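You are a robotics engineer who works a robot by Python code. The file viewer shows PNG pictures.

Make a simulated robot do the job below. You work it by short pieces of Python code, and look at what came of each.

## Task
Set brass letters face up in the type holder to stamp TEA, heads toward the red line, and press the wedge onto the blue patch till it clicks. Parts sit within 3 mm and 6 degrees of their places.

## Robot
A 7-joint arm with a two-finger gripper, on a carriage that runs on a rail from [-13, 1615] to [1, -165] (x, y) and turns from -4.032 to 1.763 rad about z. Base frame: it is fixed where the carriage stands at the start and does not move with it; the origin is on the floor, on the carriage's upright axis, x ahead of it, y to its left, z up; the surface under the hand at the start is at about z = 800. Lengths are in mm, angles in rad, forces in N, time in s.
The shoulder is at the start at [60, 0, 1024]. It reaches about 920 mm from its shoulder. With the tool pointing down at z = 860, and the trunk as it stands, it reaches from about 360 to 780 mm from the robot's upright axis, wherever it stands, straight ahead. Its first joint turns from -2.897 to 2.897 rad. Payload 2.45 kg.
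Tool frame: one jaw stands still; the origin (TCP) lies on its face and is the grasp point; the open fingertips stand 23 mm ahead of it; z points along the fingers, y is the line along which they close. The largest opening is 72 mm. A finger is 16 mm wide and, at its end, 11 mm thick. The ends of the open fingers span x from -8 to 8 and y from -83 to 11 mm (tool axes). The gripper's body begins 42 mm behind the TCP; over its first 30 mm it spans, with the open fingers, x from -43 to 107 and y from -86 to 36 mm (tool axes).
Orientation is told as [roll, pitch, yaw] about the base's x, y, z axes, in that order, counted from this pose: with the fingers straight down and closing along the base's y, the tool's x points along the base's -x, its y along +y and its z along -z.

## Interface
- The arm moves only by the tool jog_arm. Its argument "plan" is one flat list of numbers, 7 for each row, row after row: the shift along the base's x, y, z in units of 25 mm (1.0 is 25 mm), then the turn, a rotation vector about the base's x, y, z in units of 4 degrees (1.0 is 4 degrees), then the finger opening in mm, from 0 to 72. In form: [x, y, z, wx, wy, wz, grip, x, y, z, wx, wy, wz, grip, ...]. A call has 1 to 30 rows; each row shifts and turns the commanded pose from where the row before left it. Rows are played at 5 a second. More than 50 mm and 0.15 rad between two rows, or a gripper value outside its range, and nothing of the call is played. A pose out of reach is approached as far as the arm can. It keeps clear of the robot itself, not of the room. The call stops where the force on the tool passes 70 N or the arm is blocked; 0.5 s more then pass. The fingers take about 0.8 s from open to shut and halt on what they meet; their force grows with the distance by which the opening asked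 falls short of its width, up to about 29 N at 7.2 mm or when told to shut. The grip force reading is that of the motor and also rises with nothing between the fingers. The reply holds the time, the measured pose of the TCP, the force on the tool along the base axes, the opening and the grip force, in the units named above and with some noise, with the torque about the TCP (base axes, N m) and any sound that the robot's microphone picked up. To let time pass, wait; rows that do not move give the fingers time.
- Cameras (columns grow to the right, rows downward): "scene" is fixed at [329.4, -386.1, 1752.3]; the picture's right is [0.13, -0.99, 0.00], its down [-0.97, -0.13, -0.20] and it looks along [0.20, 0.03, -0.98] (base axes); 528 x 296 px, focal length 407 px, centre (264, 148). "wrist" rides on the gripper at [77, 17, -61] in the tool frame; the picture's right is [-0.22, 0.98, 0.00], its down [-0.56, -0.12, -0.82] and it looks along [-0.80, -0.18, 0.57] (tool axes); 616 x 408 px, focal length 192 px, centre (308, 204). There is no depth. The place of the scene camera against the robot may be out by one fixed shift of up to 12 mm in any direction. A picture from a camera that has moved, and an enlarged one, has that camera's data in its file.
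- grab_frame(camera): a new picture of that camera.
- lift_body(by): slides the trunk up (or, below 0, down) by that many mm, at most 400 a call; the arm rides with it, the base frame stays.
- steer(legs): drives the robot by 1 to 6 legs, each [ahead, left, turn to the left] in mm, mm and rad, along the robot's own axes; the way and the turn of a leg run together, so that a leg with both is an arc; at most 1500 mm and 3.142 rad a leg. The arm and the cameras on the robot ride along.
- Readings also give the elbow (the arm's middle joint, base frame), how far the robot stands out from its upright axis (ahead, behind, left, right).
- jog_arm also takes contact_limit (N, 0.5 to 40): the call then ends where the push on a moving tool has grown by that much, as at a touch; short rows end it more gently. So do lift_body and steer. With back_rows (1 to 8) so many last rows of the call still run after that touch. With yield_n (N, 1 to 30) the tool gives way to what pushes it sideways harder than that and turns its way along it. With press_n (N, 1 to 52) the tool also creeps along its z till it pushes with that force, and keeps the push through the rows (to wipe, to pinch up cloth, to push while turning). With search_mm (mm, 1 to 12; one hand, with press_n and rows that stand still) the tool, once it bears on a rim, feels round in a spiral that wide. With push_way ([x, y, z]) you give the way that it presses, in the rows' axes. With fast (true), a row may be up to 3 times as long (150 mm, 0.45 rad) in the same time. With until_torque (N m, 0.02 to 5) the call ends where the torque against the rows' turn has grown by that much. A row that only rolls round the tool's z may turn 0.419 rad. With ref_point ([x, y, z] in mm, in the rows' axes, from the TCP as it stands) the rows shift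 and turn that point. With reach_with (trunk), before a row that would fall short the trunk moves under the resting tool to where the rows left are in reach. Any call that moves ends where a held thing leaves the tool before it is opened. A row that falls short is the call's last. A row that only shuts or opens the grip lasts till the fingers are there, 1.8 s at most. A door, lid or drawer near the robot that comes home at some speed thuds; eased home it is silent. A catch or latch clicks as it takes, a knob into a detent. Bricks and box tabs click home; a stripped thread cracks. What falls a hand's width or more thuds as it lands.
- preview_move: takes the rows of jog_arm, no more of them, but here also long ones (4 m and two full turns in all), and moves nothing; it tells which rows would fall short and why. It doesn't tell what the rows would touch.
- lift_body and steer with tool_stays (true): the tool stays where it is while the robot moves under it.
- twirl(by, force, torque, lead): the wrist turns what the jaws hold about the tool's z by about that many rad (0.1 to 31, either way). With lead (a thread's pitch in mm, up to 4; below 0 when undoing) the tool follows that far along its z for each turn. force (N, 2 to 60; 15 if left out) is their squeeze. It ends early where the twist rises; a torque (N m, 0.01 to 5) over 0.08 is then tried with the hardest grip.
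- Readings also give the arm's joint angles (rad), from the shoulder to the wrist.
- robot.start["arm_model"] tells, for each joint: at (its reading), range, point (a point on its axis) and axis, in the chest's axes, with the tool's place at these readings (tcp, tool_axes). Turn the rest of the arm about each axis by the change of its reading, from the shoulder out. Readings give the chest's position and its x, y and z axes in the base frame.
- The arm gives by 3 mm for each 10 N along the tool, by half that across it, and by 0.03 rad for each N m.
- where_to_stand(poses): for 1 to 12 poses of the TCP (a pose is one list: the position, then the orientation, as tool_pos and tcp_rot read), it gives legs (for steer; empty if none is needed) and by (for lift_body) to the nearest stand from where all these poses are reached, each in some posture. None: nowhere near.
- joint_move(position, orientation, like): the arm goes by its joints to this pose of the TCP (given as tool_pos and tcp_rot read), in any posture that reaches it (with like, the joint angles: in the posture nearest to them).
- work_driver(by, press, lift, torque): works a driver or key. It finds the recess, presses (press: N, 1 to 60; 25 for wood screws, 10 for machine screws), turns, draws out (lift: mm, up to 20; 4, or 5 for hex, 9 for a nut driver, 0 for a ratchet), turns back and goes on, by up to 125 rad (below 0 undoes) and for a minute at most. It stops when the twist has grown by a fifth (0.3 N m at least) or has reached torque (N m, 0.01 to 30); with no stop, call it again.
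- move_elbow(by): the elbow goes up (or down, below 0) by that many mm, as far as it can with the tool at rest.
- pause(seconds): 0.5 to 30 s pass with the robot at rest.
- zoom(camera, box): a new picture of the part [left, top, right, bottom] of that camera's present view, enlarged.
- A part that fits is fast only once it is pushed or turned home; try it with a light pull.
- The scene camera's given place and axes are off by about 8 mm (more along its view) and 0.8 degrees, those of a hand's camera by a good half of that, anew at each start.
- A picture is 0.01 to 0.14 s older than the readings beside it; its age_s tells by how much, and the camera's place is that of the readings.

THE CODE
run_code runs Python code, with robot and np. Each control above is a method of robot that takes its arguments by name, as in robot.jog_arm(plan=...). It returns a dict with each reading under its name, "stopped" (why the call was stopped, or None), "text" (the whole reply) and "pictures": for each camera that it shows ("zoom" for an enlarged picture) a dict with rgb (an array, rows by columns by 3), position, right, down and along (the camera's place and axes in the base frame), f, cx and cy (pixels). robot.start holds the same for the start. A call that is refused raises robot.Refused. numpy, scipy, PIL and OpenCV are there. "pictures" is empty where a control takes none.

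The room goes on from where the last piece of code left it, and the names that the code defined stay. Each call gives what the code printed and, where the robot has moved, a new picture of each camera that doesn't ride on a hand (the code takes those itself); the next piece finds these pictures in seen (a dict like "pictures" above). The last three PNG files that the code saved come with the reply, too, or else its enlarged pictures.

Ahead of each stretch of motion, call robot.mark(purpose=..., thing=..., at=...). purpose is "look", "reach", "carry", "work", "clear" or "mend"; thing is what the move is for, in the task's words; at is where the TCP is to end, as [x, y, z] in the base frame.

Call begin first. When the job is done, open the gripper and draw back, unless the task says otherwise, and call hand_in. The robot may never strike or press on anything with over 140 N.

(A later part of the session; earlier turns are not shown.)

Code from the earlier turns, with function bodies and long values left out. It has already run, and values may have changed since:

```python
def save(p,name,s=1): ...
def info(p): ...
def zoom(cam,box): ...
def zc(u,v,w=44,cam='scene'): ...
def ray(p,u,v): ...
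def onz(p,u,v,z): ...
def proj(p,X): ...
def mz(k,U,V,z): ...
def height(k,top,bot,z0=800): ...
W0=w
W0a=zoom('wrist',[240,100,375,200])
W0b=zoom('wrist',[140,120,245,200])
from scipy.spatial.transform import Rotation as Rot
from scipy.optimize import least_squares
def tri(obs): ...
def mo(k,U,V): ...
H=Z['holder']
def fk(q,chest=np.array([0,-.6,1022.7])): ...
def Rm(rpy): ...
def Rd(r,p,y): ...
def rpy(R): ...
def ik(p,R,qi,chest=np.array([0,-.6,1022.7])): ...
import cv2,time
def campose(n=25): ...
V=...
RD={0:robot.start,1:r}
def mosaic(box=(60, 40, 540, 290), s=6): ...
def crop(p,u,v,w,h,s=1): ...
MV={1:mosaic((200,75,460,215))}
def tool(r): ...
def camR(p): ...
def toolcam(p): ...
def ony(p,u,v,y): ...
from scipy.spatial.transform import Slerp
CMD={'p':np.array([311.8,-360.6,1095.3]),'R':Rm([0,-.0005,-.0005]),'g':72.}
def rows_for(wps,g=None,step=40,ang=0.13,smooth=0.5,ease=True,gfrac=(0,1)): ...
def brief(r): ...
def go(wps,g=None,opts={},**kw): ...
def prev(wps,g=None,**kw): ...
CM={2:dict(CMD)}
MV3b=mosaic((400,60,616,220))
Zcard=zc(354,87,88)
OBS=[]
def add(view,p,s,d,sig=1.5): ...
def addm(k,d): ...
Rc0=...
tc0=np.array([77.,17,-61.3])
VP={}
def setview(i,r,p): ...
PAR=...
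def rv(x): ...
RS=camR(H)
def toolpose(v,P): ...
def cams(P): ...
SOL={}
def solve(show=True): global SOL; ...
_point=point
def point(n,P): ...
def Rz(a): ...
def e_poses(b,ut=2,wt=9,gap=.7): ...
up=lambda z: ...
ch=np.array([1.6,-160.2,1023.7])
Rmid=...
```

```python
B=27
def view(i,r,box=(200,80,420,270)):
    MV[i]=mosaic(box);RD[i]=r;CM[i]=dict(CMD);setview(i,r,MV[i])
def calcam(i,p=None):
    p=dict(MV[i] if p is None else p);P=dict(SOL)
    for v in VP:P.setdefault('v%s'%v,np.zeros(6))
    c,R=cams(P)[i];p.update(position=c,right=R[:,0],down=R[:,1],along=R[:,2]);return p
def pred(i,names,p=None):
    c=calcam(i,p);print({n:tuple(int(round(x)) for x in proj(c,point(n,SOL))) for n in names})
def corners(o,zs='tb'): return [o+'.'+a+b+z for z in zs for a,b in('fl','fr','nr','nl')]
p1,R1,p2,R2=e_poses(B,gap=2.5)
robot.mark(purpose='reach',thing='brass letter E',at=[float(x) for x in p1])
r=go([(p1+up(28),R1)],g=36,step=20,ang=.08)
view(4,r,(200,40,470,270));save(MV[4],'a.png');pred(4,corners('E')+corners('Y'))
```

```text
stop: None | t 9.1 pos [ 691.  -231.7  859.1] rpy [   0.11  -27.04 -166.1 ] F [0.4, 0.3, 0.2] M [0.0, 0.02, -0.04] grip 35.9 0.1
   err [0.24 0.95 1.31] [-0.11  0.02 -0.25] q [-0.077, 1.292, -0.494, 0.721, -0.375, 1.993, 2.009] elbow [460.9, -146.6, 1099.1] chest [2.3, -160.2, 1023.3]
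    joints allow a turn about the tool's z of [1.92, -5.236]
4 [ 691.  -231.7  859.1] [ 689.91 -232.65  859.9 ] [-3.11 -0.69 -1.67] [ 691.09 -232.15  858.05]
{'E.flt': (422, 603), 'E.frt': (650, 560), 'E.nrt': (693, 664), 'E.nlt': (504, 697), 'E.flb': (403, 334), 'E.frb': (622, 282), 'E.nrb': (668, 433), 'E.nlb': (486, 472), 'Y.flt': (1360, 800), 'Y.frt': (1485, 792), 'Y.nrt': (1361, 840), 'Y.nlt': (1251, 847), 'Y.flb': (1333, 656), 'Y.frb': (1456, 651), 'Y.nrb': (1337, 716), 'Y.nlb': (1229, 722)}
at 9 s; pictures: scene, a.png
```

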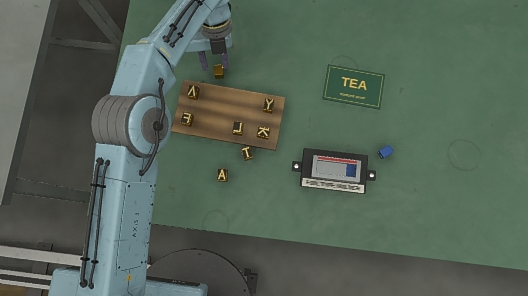

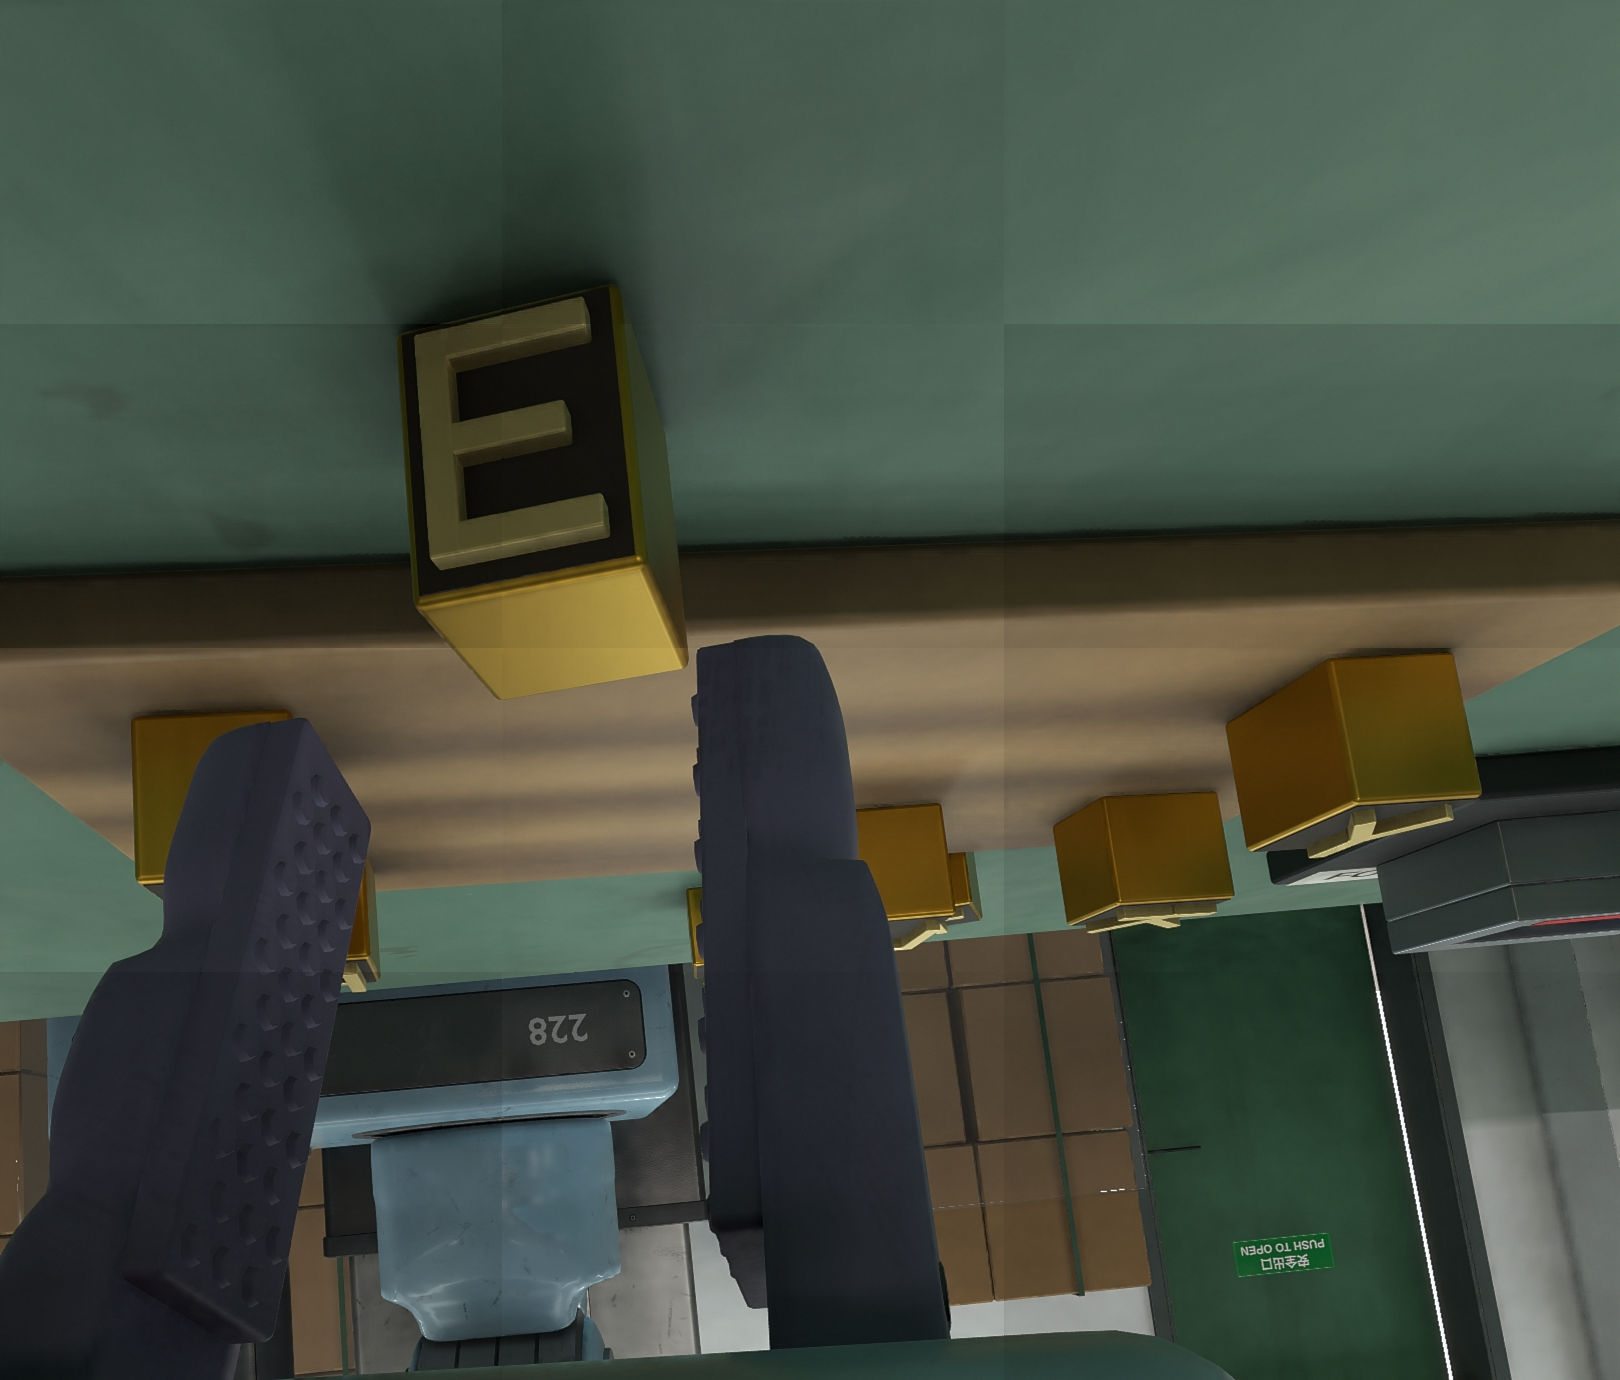

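```python
add(4,MV[4],1,{'E.flt':(416,603),'E.frt':(643,560),'E.nrt':(688,665),'E.nlt':(499,699),'E.flb':(398,335),'E.frb':(617,283),
 'Y.flt':(1357,802),'Y.frt':(1482,795),'Y.nlt':(1248,850),'Y.flb':(1329,658),'Y.frb':(1452,653),'Y.nlb':(1226,724),'o.fl':(1518,914),'o.nl':(1394,954)},2)
add('F',MV[4],1,{('m',35.9,1,0):(307,718),('m',35.9,-1,0):(371,824),('m',35.9,-1,1):(273,1340)},4)
solve(['cam','zt','dim','E','v4','fing','hold','p'])
tp,tR=toolpose(4,SOL);off=tp-CMD['p'];print('off',off)
print(np.array([tR.T@(point(n,SOL)-tp) for n in corners('E')]))
p1,R1,p2,R2=e_poses(B,gap=.8);print(p1)
r=go([(CMD['p']-up(16),R1),(p1-off,R1)],step=8,opts=dict(contact_limit=8))
if not r['stopped']:
    r=robot.jog_arm(plan=[0,0,0,0,0,0,0]);CMD['g']=0;brief(r)
view(5,r,(220,60,400,270));save(MV[5],'a.png');pred(5,corners('E'))
```

```text
rms 0.6305318168176453 [(('S', 'q.fl'), array([-2.9, -0.6])), ((0, 'Y.nlt'), array([-4.2,  0.4])), ((2, 'o.nl'), array([-2.7,  0.9])), ((2, 'b.fl'), array([ 2.6, -0.2])), ((2, 'q.fr'), array([ 3.1, -0.2])), ((3, 'Y.flb'), array([-2.6,  0.3])), ((4, 'o.fl'), array([-0.2,  3. ]))]
cam [-2.87 -5.46  1.33  7.16 -0.93 -2.57] +- [0.38 0.31 0.77 0.93 1.08 1.64]
zt [800.78] +- [0.7]
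dim [27.1  21.24 23.41] +- [0.11 0.09 0.14]
hold [ 474.75 -521.26    0.5 ] +- [0.49 0.49 0.11]
p [ 29.    87.85 840.15] +- [0.23 0.32 0.76]
E [ 675.43 -222.57   14.21] +- [0.52 0.38 0.3 ]
fing [  7.58   7.66  22.86 -31.37   0.93] +- [0.18 0.2  0.66 0.73 0.19]
v4 [-0.04 -0.29 -0.1   0.13 -0.21 -0.01] +- [0.38 0.37 0.33 1.05 1.12 0.95]
off [-0.34  0.19  1.6 ]
[[ 13.88 -23.98  28.22]
 [ 13.97  -2.74  28.24]
 [ -6.88  -2.66  38.89]
 [ -6.96 -23.91  38.86]
 [ 26.21 -24.05  52.36]
 [ 26.29  -2.81  52.38]
 [  5.45  -2.74  63.03]
 [  5.36 -23.98  63.  ]]
[ 690.34 -230.76  829.79]
stop: None | t 10.9 pos [ 690.4 -231.7  830. ] rpy [   0.11  -26.93 -166.04] F [0.5, -0.3, 0.8] M [0.02, 0.01, 0.0] grip 35.9 0.1
   err [-0.28 -0.75  1.81] [-0.08 -0.09 -0.2 ] q [-0.077, 1.335, -0.485, 0.716, -0.339, 1.937, 2.047] elbow [466.9, -146.8, 1085.4] chest [2.3, -160.2, 1023.3]
    joints allow a turn about the tool's z of [1.92, -5.236]
stop: None | t 11.7 pos [ 690.4 -231.6  830. ] rpy [   0.11  -26.93 -166.04] F [0.4, 0.1, -0.1] M [-0.04, -0.03, 0.0] grip 21.2 28.6
   err [-0.28 -0.65  1.81] [-0.08 -0.09 -0.2 ] q [-0.077, 1.335, -0.485, 0.716, -0.339, 1.937, 2.047] elbow [464.3, -149.5, 1085.8] chest [2.3, -160.2, 1023.3]
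    mean force [-0.04, -0.05, -0.03]
    joints allow a turn about the tool's z of [1.92, -5.236]
5 [ 690.4 -231.6  830. ] [ 690.28 -231.69  829.47] [-2.28  2.25 -1.21] [ 691.14 -229.82  828.22]
{'E.flt': (328, 802), 'E.frt': (567, 769), 'E.nrt': (604, 816), 'E.nlt': (408, 841), 'E.flb': (308, 510), 'E.frb': (536, 467), 'E.nrb': (578, 568), 'E.nlb': (389, 600)}
at 12 s; pictures: scene, a.png
```

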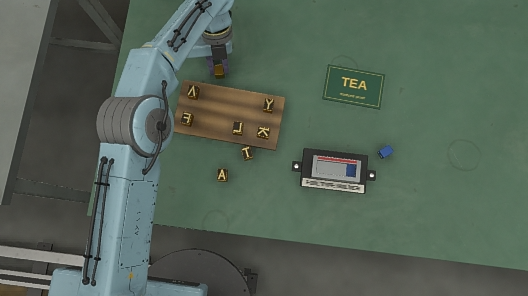

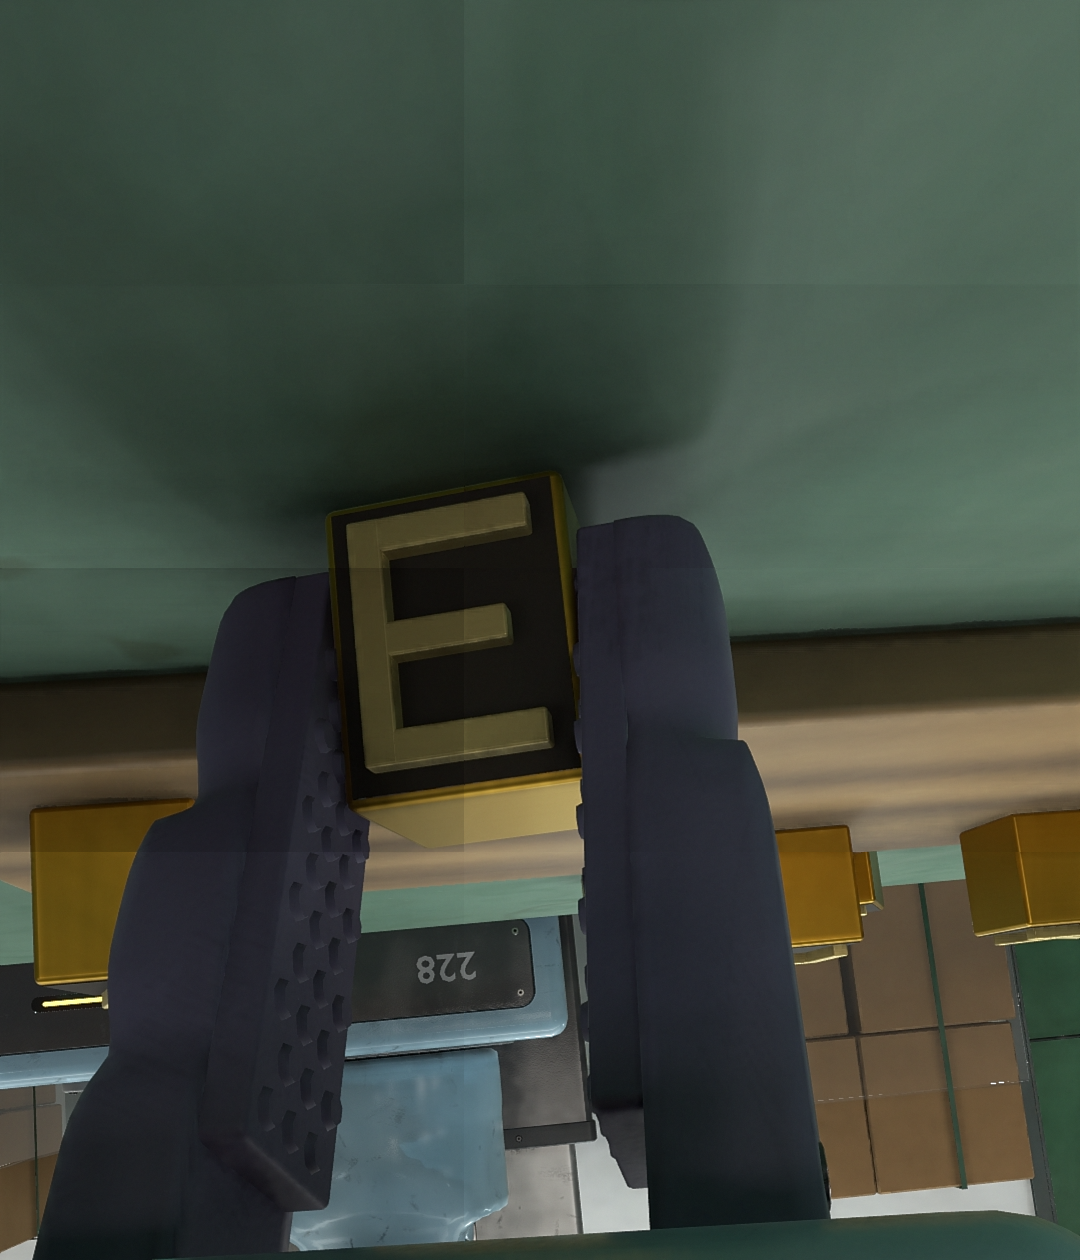

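```python
def inhand(p,obs,dims,t0,Rr,sr=10):
    # pose of a box in the tool frame from its corners; obs: {(sx,sy,sz):(u,v)}
    c=calcam('F',p)
    def f(x):
        R=rv(x[3:])@Rr
        return np.r_[np.concatenate([(proj(c,x[:3]+R@(np.array(k)*dims/2))-uv)/2 for k,uv in obs.items()]),x[3:]/sr,(x[:3]-t0)/[.7,3,.7]]
    s=least_squares(f,np.r_[t0,0,0,0]);print('inhand',s.x,'from',t0,'res px',s.fun[:-6]*2)
    return s.x[:3],rv(s.x[3:])@Rr
tp,tR=VP[5];Ew=np.r_[SOL['E'][:2],SOL['zt'][0]+SOL['dim'][0]/2]
tE,RE=inhand(MV[5],{(1,1,1):(352,810),(1,1,-1):(327,514),(1,-1,-1):(560,471),(-1,1,1):(426,847)},SOL['dim'][[2,1,0]],tR.T@(Ew-tp),tR.T@Rz(SOL['E'][2]))
BOX=np.array([[x,y,z] for x in(-43,107) for y in(-86,36) for z in(-42,-72)]+[[x,y,23] for x in(-8,8) for y in(-35,11)],float)
def low(wps,**kw):
    rows,poses,g=rows_for(wps,**kw)
    print([(int((BOX[:8]@R.T+p)[:,2].min()),int((BOX[8:]@R.T+p)[:,2].min())) for p,R in poses])
h=SOL['hold'];R2=Rd(0,90-B,h[2])
Et=np.r_[h[:2],SOL['q'][0]+11.7]+Rz(h[2])@[0,9.8,0]
p2=Et-R2@tE;print(p2)
sl=Slerp([0,1],Rot.from_matrix([R1,Rmid]));sl2=Slerp([0,1],Rot.from_matrix([Rmid,R2]))
wps=[(CMD['p']+[-4,0,45],R1,25),((p1+p2)/2+up(85),Rmid),(p2+[4,5,50],sl2(.9).as_matrix()),(p2+up(22),R2,18)]
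low(wps,ang=.14);prev(wps,ang=.14)
```

```text
inhand [ -4.19 -10.42  18.36   6.24   3.85   0.9 ] from [ -3.99 -12.47  19.25] res px [-0.98 -0.99  1.03  0.71 -0.48  0.12  0.45 -0.5 ]
[ 489.02 -500.92  854.28]
[(829, 816), (850, 838), (862, 850), (866, 856), (870, 860), (876, 865), (883, 870), (890, 875), (899, 880), (909, 886), (920, 891), (932, 897), (932, 899), (926, 898), (919, 896), (912, 894), (905, 892), (899, 890), (894, 888), (890, 887), (887, 886), (884, 885), (877, 879), (865, 866), (857, 858)]
25 rows: every row is in reach
at 12 s; pictures: scene
```

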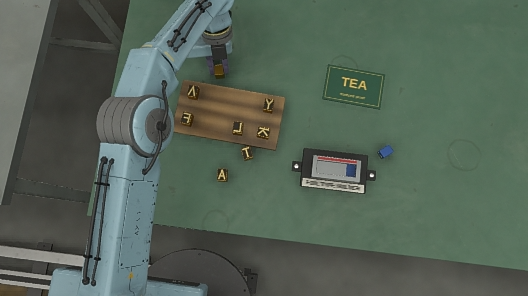

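```python
wps[0]=(CMD['p']+[-4,0,55],R1,28)
robot.mark(purpose='carry',thing='brass letter E',at=[float(x) for x in p2])
r=go(wps,ang=.14)
view(6,r,(180,40,440,270));save(MV[6],'a.png')
HN=[o+'.'+c for o in 'poqbrl' for c in('fl','fr','nr','nl')]
pred(6,HN)
S6=zc(334,165,96);save(S6,'b.png',2)
```

```text
stop: None | t 17.1 pos [ 489.7 -500.1  877.5] rpy [-0.34 63.25  0.23] F [-0.4, -0.4, -1.2] M [0.01, -0.02, -0.03] grip 21.2 28.8
   err [0.68 0.82 1.22] [-0.16  0.25  0.04] q [0.461, 1.241, -0.14, 0.967, -1.356, 2.445, -1.457] elbow [414.9, -343.2, 1120.0] chest [2.4, -160.2, 1023.3]
    joints allow a turn about the tool's z of [5.585, -1.571]
6 [ 489.7 -500.1  877.5] [ 489.31 -500.2   878.8 ] [ 1.29 -0.5   0.34] [ 490.67 -499.63  877.26]
{'p.fl': (1082, 942), 'p.fr': (363, 1028), 'p.nr': (355, 806), 'p.nl': (1050, 696), 'o.fl': (1182, 1017), 'o.fr': (298, 1111), 'o.nr': (288, 747), 'o.nl': (1122, 604), 'q.fl': (1077, 956), 'q.fr': (402, 1035), 'q.nr': (393, 825), 'q.nl': (1047, 725), 'b.fl': (543, 1018), 'b.fr': (543, 1018), 'b.nr': (530, 804), 'b.nl': (530, 804), 'r.fl': (1091, 1007), 'r.fr': (364, 1087), 'r.nr': (363, 1047), 'r.nl': (1085, 963), 'l.fl': (1228, 657), 'l.fr': (295, 806), 'l.nr': (292, 698), 'l.nl': (1209, 534)}
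at 17 s; pictures: scene, a.png, b.png
```

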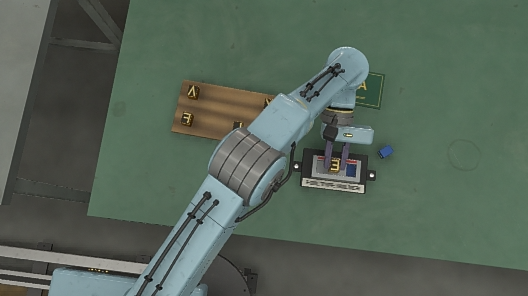

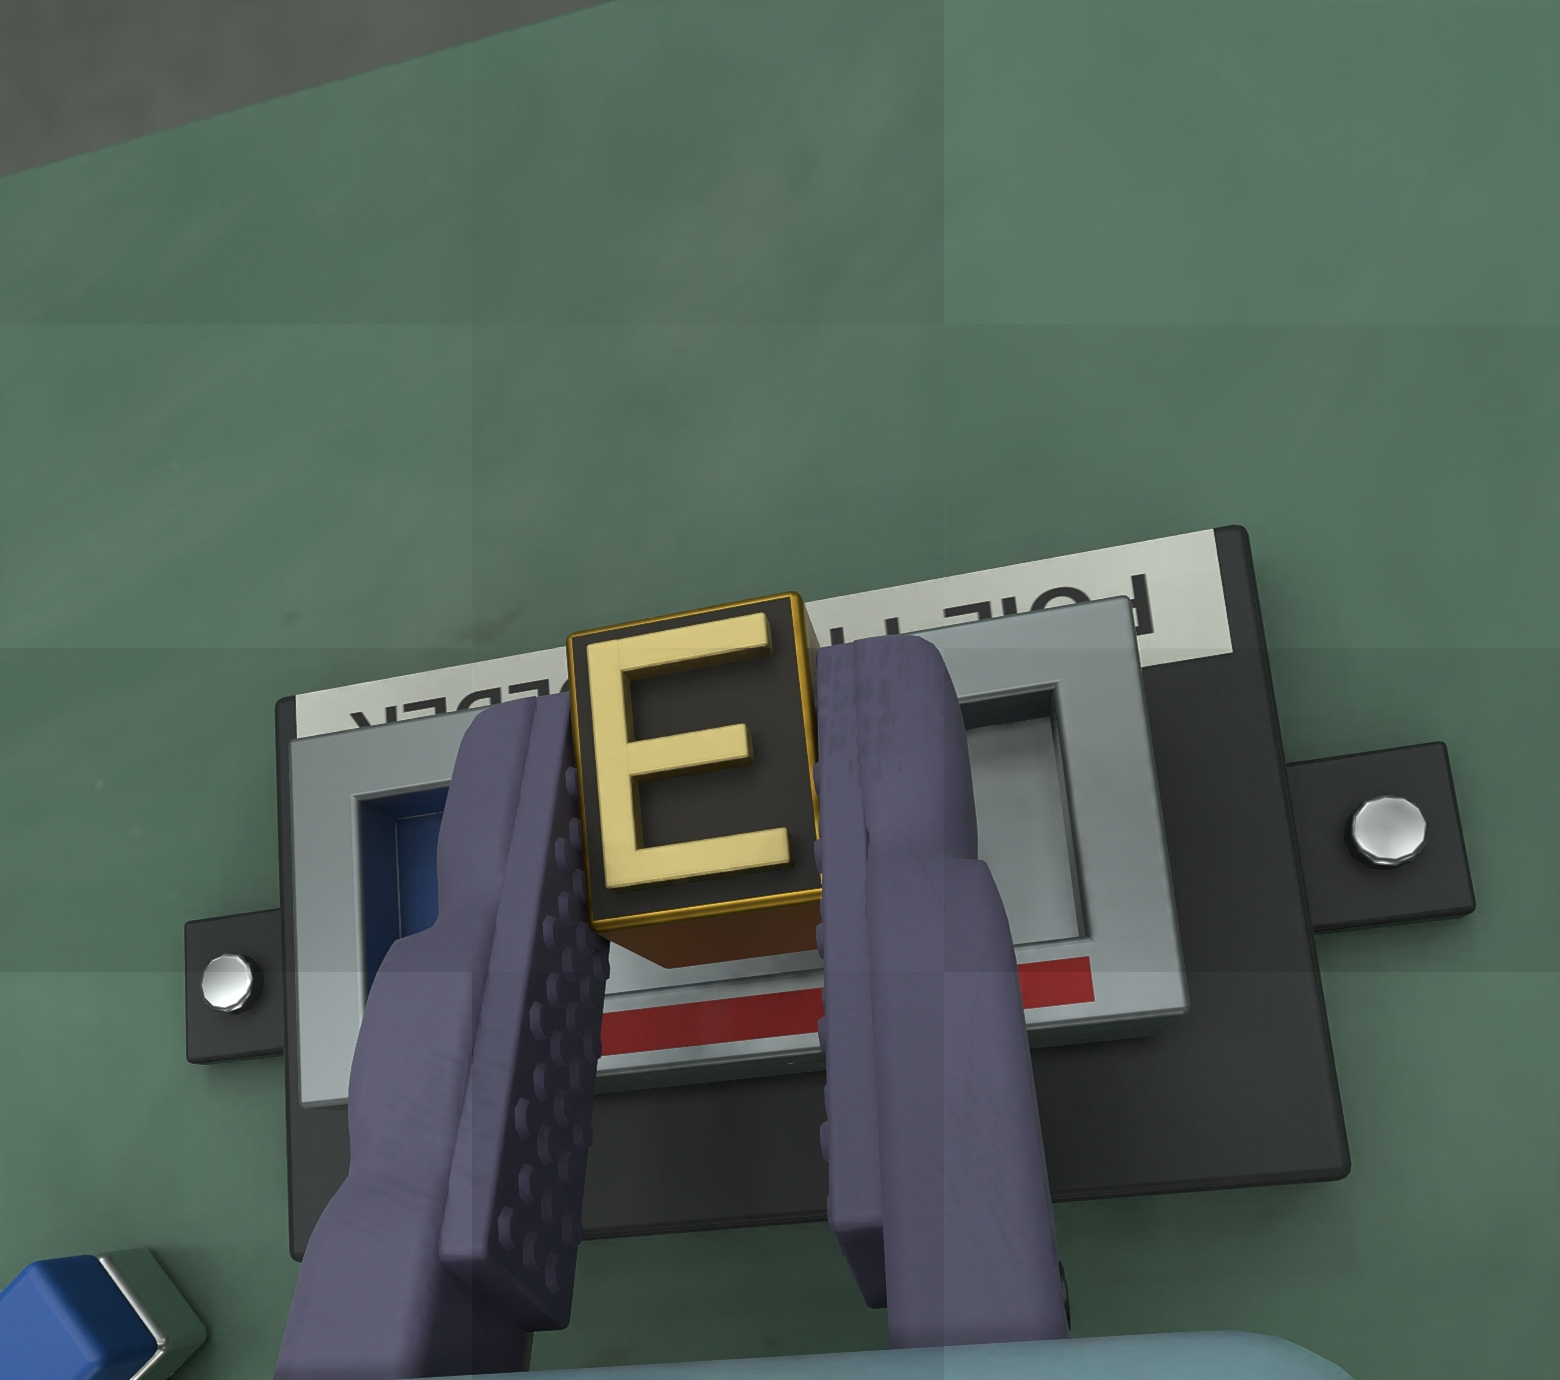

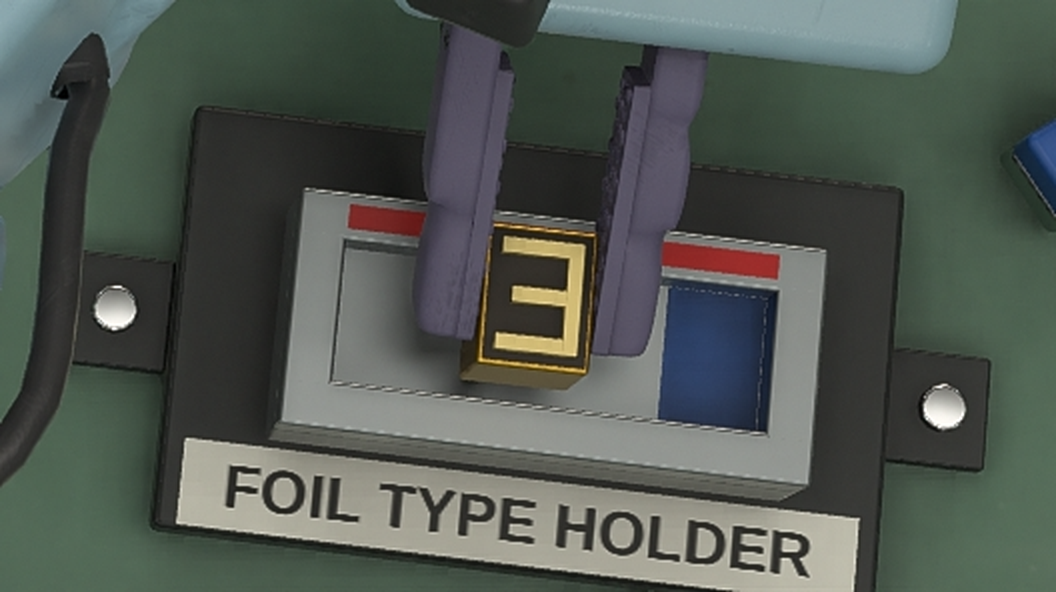

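```python
add(6,MV[6],1,{'p.nl':(1056,686),'p.fl':(1088,938),'p.nr':(357,799),'o.nl':(1131,595),'o.fl':(1190,1014),'o.fr':(299,1108),'o.nr':(289,740),'q.nl':(1052,718),'q.nr':(396,820),
 'r.fl':(1095,1001),'r.nl':(1089,956),'l.nl':(1213,529),'l.fl':(1233,652),'l.nr':(295,695)},1.5)
solve(['cam','zt','dim','v6','fing','hold','p','q','o','r','A','T'])
def boxfit(obs,dims,X0,Rr,sr=8):
    def f(x):
        R=rv(x[3:])@Rr
        return np.r_[np.concatenate([(proj(c,x[:3]+R@(np.array(k)*dims/2))*s-uv)/2 for c,s,o in obs for k,uv in o.items()]),x[3:]/sr,(x[:3]-X0)/3]
    s=least_squares(f,np.r_[X0,0,0,0]);h=SOL['hold'];R=rv(s.x[3:])@Rr
    print('box',s.x[:3],'prior',X0,'in holder',Rz(-h[2])@(s.x[:3]-np.r_[h[:2],SOL['q'][0]+dims[2]/2]),'rot deg',np.degrees(Rot.from_matrix(Rz(-h[2])@R).as_rotvec()),'res',(s.fun[:-6]*2).round(0))
    return s.x[:3],R
tp,tR=toolpose(6,SOL);print('off',tp-CMD['p'])
Rup=tR@RE@np.array([[0,0,1],[0,-1,0],[1,0,0.]])
ow={(1,-1,1):(592,930),(-1,-1,1):(567,634),(-1,1,1):(800,591),(1,-1,-1):(666,969)}
osn={(1,1,1):(491,221),(1,-1,1):(601,233),(-1,-1,1):(588,374),(-1,1,1):(475,360),(-1,1,-1):(460,377),(-1,-1,-1):(569,390)}
boxfit([(calcam(6),1,ow)],SOL['dim'],tp+tR@tE,Rup)
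XE,REw=boxfit([(calcam(6),1,ow),(calcam('S',S6),2,osn)],SOL['dim'],tp+tR@tE,Rup)
WV6=mosaic((130,230,250,310));save(WV6,'a.png')
```

```text
rms 0.6337212938248827 [(('S', 'q.fl'), array([-3. , -0.7])), ((0, 'Y.nlt'), array([-4.2,  0.3])), ((2, 'o.nl'), array([-3.1,  0.9])), ((2, 'b.fl'), array([ 2.8, -0.3])), ((2, 'q.fr'), array([ 3.3, -0.4])), ((3, 'Y.flb'), array([-2.5,  0.4])), ((4, 'o.fl'), array([-0.2,  3. ]))]
cam [-3.05 -5.5   1.17  6.97 -1.02 -1.98] +- [0.33 0.24 0.57 0.88 1.02 1.3 ]
zt [801.23] +- [0.52]
dim [27.07 21.22 23.4 ] +- [0.1  0.09 0.14]
hold [ 474.63 -520.92    0.47] +- [0.4  0.36 0.09]
p [ 29.16  87.77 840.65] +- [0.16 0.23 0.53]
o [ 48.13 106.6 ] +- [0.18 0.26]
q [830.85 -23.89] +- [0.58 0.37]
r [16.76 21.76 43.73] +- [0.15 0.14 0.13]
A [ 430.15 -268.59    5.32] +- [0.34 0.3  0.32]
T [ 487.25 -317.19   24.44] +- [0.33 0.28 0.29]
fing [  7.56   7.63  22.57 -31.58   0.88] +- [0.18 0.2  0.53 0.55 0.18]
v6 [ 0.1  -0.28 -0.2  -0.16  0.1   0.05] +- [0.41 0.38 0.39 1.1  1.17 1.  ]
off [0.58 0.49 1.67]
box [ 475.69 -510.94  866.49] prior [ 475.2  -511.02  865.98] in holder [ 1.14  9.96 23.94] rot deg [-0.4   0.26  0.63] res [-1.  0.  0.  1.  0. -0.  0. -1.]
box [ 475.48 -511.18  865.97] prior [ 475.2  -511.02  865.98] in holder [ 0.93  9.73 23.42] rot deg [-0.4   0.29  0.51] res [-2. -1.  0.  1. -1.  1. -1. -2. -2.  1. -4.  1. -1. -2.  2. -1. -0. -1. -2. -2.]
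at 17 s; pictures: a.png
```

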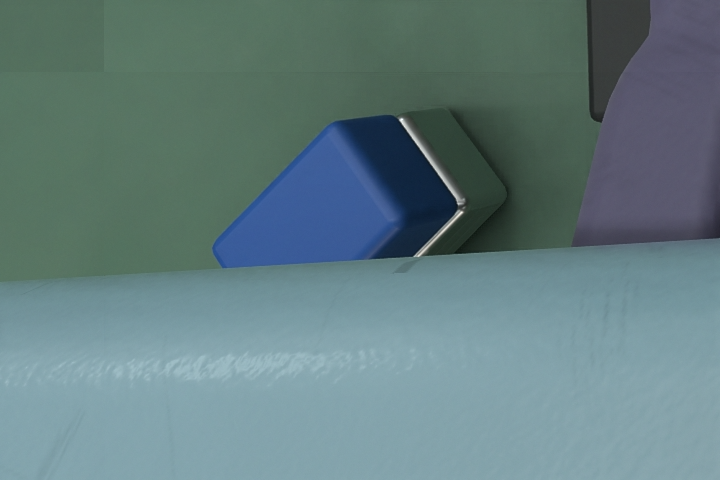

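```python
def hold_pt(x,y,z): h=SOL['hold'];return np.r_[h[:2],SOL['q'][0]]+Rz(h[2])@[x,y,z]
def target(v,X,Rw,Xt,gain=1):
    tp,tR=toolpose(v,SOL);dR=Rot.from_rotvec(gain*Rot.from_matrix(Rz(SOL['hold'][2])@Rw.T).as_rotvec()).as_matrix()
    return CMD['p']+(Xt+dR@(tp-X))-tp,dR@CMD['R']
pt,Rt=target(6,XE,REw,hold_pt(0.1,9.8,11.7),.8);print(pt)
robot.mark(purpose='carry',thing='brass letter E',at=[float(x) for x in pt])
r=go([(pt+up(16),Rt,5),(pt-up(.6),Rt,2.5)],opts=dict(contact_limit=3))
view(7,r,(180,110,440,270));save(MV[7],'a.png');pred(7,HN)
S7=zc(334,165,96);save(S7,'b.png',2)
```

```text
[ 488.22 -501.02  852.98]
stop: stopped in row 10: the force on the tool changed by as much as was asked; the commanded pose now lies on the row's line, as far along as the tool got | t 19.8 pos [ 488.5 -501.6  855.7] rpy [ 0.52 62.68  0.46] F [-0.6, -0.2, 0.2] M [-0.03, 0.0, -0.02] grip 21.2 29.2
   err [ 0.28 -0.58  3.32] [-0.08 -0.09 -0.09] q [0.485, 1.278, -0.094, 0.948, -1.354, 2.423, -1.41] elbow [412.1, -350.1, 1104.0] chest [2.3, -160.2, 1023.4]
    joints allow a turn about the tool's z of [5.585, -1.571]
    stopped in row 10 the force on the tool changed by as much as was asked; the commanded pose now lies on the row's line, as far along as the tool got
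time_s: 19.8
tool_pos: [488.5, -501.6, 855.7]
tcp_rot: [0.009, 1.094, 0.008]
ft_force: [-0.6, -0.2, 0.2]
ft_torque: [-0.03, 0.0, -0.02]
grip_width: 21.2
grip_force: 29.2
joint angles: [0.485, 1.278, -0.094, 0.948, -1.354, 2.423, -1.41]
elbow: [412.1, -350.1, 1104.0]
joints allow a turn about the tool's z of: [5.585, -1.571]
trunk travel left (down, up): [-507.0, 83.0]
robot x, y, heading: [0.1, -157.7, 0.0]
stands out: [708.0, 228.0, 1986.0, 418.0]
chest position: [2.3, -160.2, 1023.4]
chest axes: [[1.0, -0.0014, 0.0], [0.0014, 1.0, 0.0], [0.0, 0.0, 1.0]]
stopped in row 10: the force on the tool changed by as much as was asked; the commanded pose now lies on the row's line, as far along as the tool got
7 [ 488.5 -501.6  855.7] [ 489.1  -501.14  855.21] [0.46 1.61 0.55] [ 489.85 -500.32  854.92]
{'p.fl': (1116, 480), 'p.fr': (255, 595), 'p.nr': (245, 329), 'p.nl': (1072, 181), 'o.fl': (1240, 569), 'o.fr': (178, 695), 'o.nr': (166, 261), 'o.nl': (1160, 70), 'q.fl': (1106, 499), 'q.fr': (309, 603), 'q.nr': (298, 356), 'q.nl': (1066, 223), 'b.fl': (474, 581), 'b.fr': (474, 581), 'b.nr': (457, 329), 'b.nl': (457, 329), 'r.fl': (1126, 557), 'r.fr': (258, 663), 'r.nr': (256, 615), 'r.nl': (1118, 503), 'l.fl': (1273, 152), 'l.fr': (198, 343), 'l.nr': (194, 220), 'l.nl': (1248, 10)}
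at 20 s; pictures: scene, a.png, b.png
```

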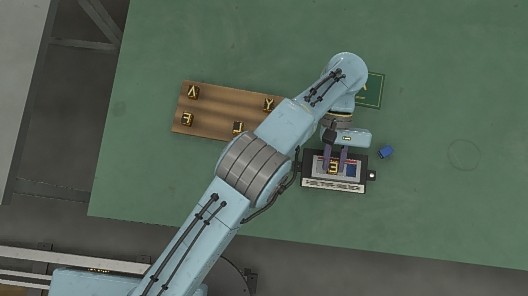

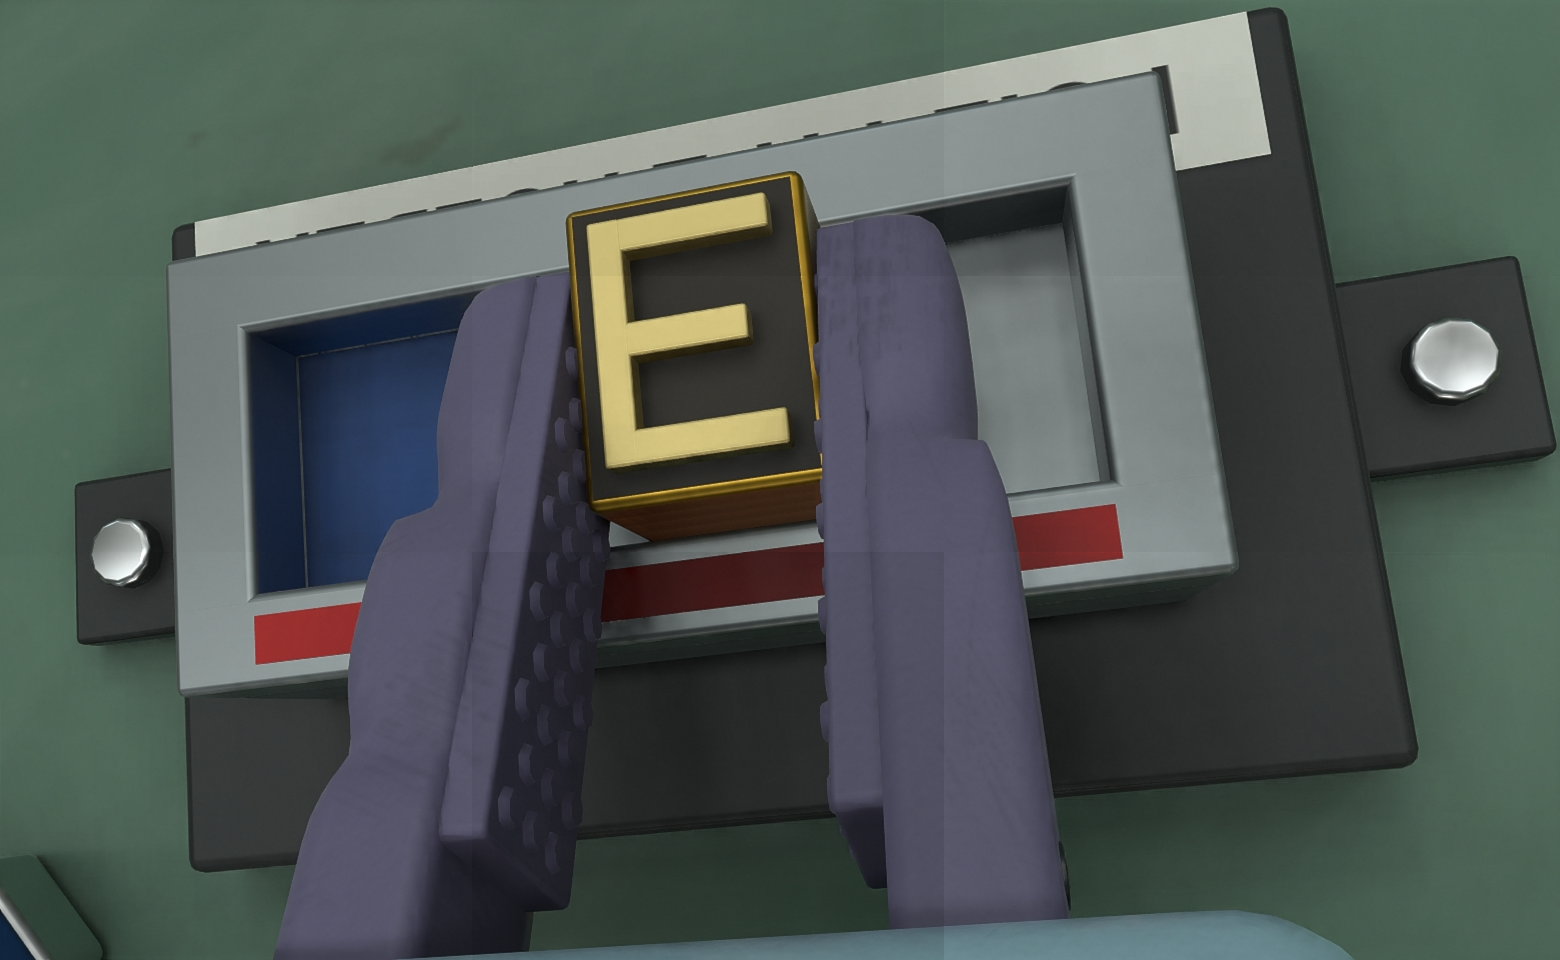

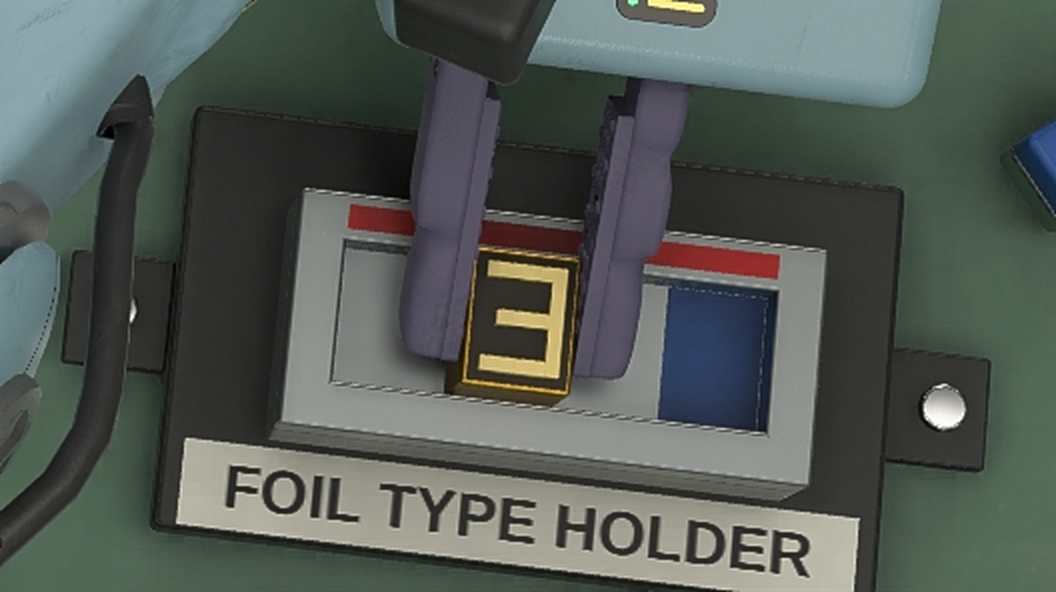

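```python
add(7,MV[7],1,{'p.nl':(1072,180),'p.fl':(1115,481),'p.nr':(244,330),'p.fr':(253,597),'o.nl':(1161,70),'o.fl':(1240,571),'o.fr':(178,696),'o.nr':(166,262),'q.nl':(1063,222),'q.nr':(297,357),
 'r.fl':(1123,558),'r.nl':(1115,504),'r.fr':(256,664),'r.nr':(254,616),'l.nl':(1246,12),'l.fl':(1271,153),'l.nr':(195,222)},1.5)
solve(['cam','zt','v7','hold','p','q','A'])
tp,tR=toolpose(7,SOL)
ow={k:(u,v-420) for k,(u,v) in ow.items()}
osn={(1,1,1):(477,246),(1,-1,1):(583,258),(-1,-1,1):(571,397),(-1,1,1):(461,383)}
XE,REw=boxfit([(calcam(7),1,ow),(calcam('S',S7),2,osn)],SOL['dim'],tp+tR@tE,Rz(.5))
CMD['p']=tp.copy()
def letter_grasp(k,gap,hz=12.7):
    a=SOL[k];return np.r_[a[:2],SOL['zt'][0]+hz+23]+Rz(a[2])@[13.7+gap,0,0],Rd(0,0,a[2]-90)
pa,Ra=letter_grasp('A',3)
if abs(XE[2]-SOL['q'][0]-11.7)<1.3:
    robot.mark(purpose='clear',thing='brass letter E',at=[float(x) for x in tp+[3,2,35]])
    r=robot.jog_arm(plan=[0,0,0,0,0,0,32]);CMD['g']=32
    sl=Slerp([0,1],Rot.from_matrix([CMD['R'],Ra]))
    wps=[(tp+[0,1.5,3],CMD['R'],4),(tp+[2,3,38],CMD['R'],20),((tp+pa)/2+up(60),sl(.55).as_matrix()),(pa+[0,-5,45],Ra),(pa+up(20),Ra,18)]
    low(wps);prev(wps)
```

```text
rms 0.6365009472036324 [(('S', 'q.fl'), array([-3. , -0.8])), ((0, 'c.fr'), array([0.3, 2.5])), ((0, 'Y.nlt'), array([-4.2,  0.4])), ((2, 'o.nl'), array([-3.2,  0.9])), ((2, 'b.fl'), array([ 2.9, -0.2])), ((2, 'q.fr'), array([ 3.4, -0.4])), ((3, 'Y.flb'), array([-2.5,  0.4])), ((4, 'o.fl'), array([-0.2,  3. ]))]
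cam [-3.05 -5.46  1.21  6.94 -0.99 -1.66] +- [0.31 0.22 0.52 0.86 0.99 1.16]
zt [801.2] +- [0.47]
hold [ 474.59 -520.94    0.47] +- [0.37 0.3  0.07]
p [ 29.27  87.81 840.65] +- [0.12 0.2  0.46]
q [830.85 -23.89] +- [0.49 0.37]
A [ 430.18 -268.59    5.31] +- [0.34 0.29 0.32]
v7 [-0.08  0.1  -0.07 -0.27  0.45 -0.12] +- [0.32 0.3  0.31 1.05 1.15 0.88]
box [ 474.5  -511.8   843.09] prior [ 474.31 -511.64  843.23] in holder [-0.01  9.14  0.54] rot deg [ 0.01 -0.28  0.04] res [-2. -1.  0.  1. -2.  1. -0. -2. -3.  1. -3.  2. -2. -3.  1. -2.]
[(837, 839), (852, 854), (868, 868), (877, 875), (881, 875), (886, 876), (891, 876), (897, 877), (903, 878), (909, 879), (914, 878), (916, 875), (918, 871), (919, 868), (921, 864), (922, 861), (919, 855), (907, 842), (898, 833)]
19 rows: every row is in reach
at 20 s; pictures: scene
```

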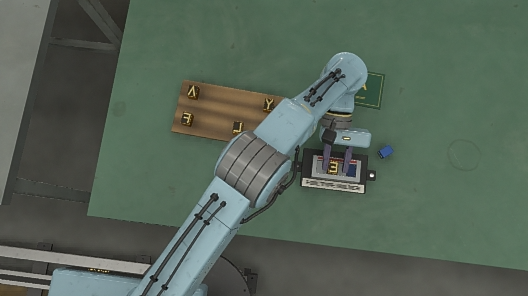

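```python
robot.mark(purpose='reach',thing='brass letter A',at=[float(x) for x in pa])
r=go(wps,g=40,gfrac=(.25,1))
view(8,r,(180,60,440,270));save(MV[8],'a.png');pred(8,corners('A')+corners('T')+['o.fl','o.nl'])
S8=zc(334,165,96);save(S8,'b.png',2)
```

```text
stop: None | t 24.6 pos [ 446.8 -266.1  857.6] rpy [  0.     0.11 -84.51] F [0.1, -0.4, 0.5] M [-0.02, 0.0, -0.01] grip 40.3 0.1
   err [-0.01  0.95  0.7 ] [0.11 0.01 0.18] q [0.232, 0.606, -0.047, 2.222, -0.002, 0.367, 1.026] elbow [317.0, -221.1, 1335.0] chest [2.2, -160.1, 1022.8]
    joints allow a turn about the tool's z of [4.363, -5.061]
8 [ 446.8 -266.1  857.6] [ 445.58 -266.12  858.41] [-0.53  0.86  1.6 ] [ 446.56 -266.01  856.69]
{'A.flt': (776, 444), 'A.frt': (817, 612), 'A.nrt': (579, 649), 'A.nlt': (504, 495), 'A.flb': (777, 308), 'A.frb': (814, 476), 'A.nrb': (598, 514), 'A.nlb': (534, 358), 'T.flt': (1253, 725), 'T.frt': (1290, 817), 'T.nrt': (1092, 875), 'T.nlt': (1039, 796), 'T.flb': (1212, 592), 'T.frb': (1249, 688), 'T.nrb': (1069, 751), 'T.nlb': (1018, 667), 'o.fl': (1124, 1260), 'o.nl': (913, 1266)}
at 25 s; pictures: scene, a.png, b.png
```

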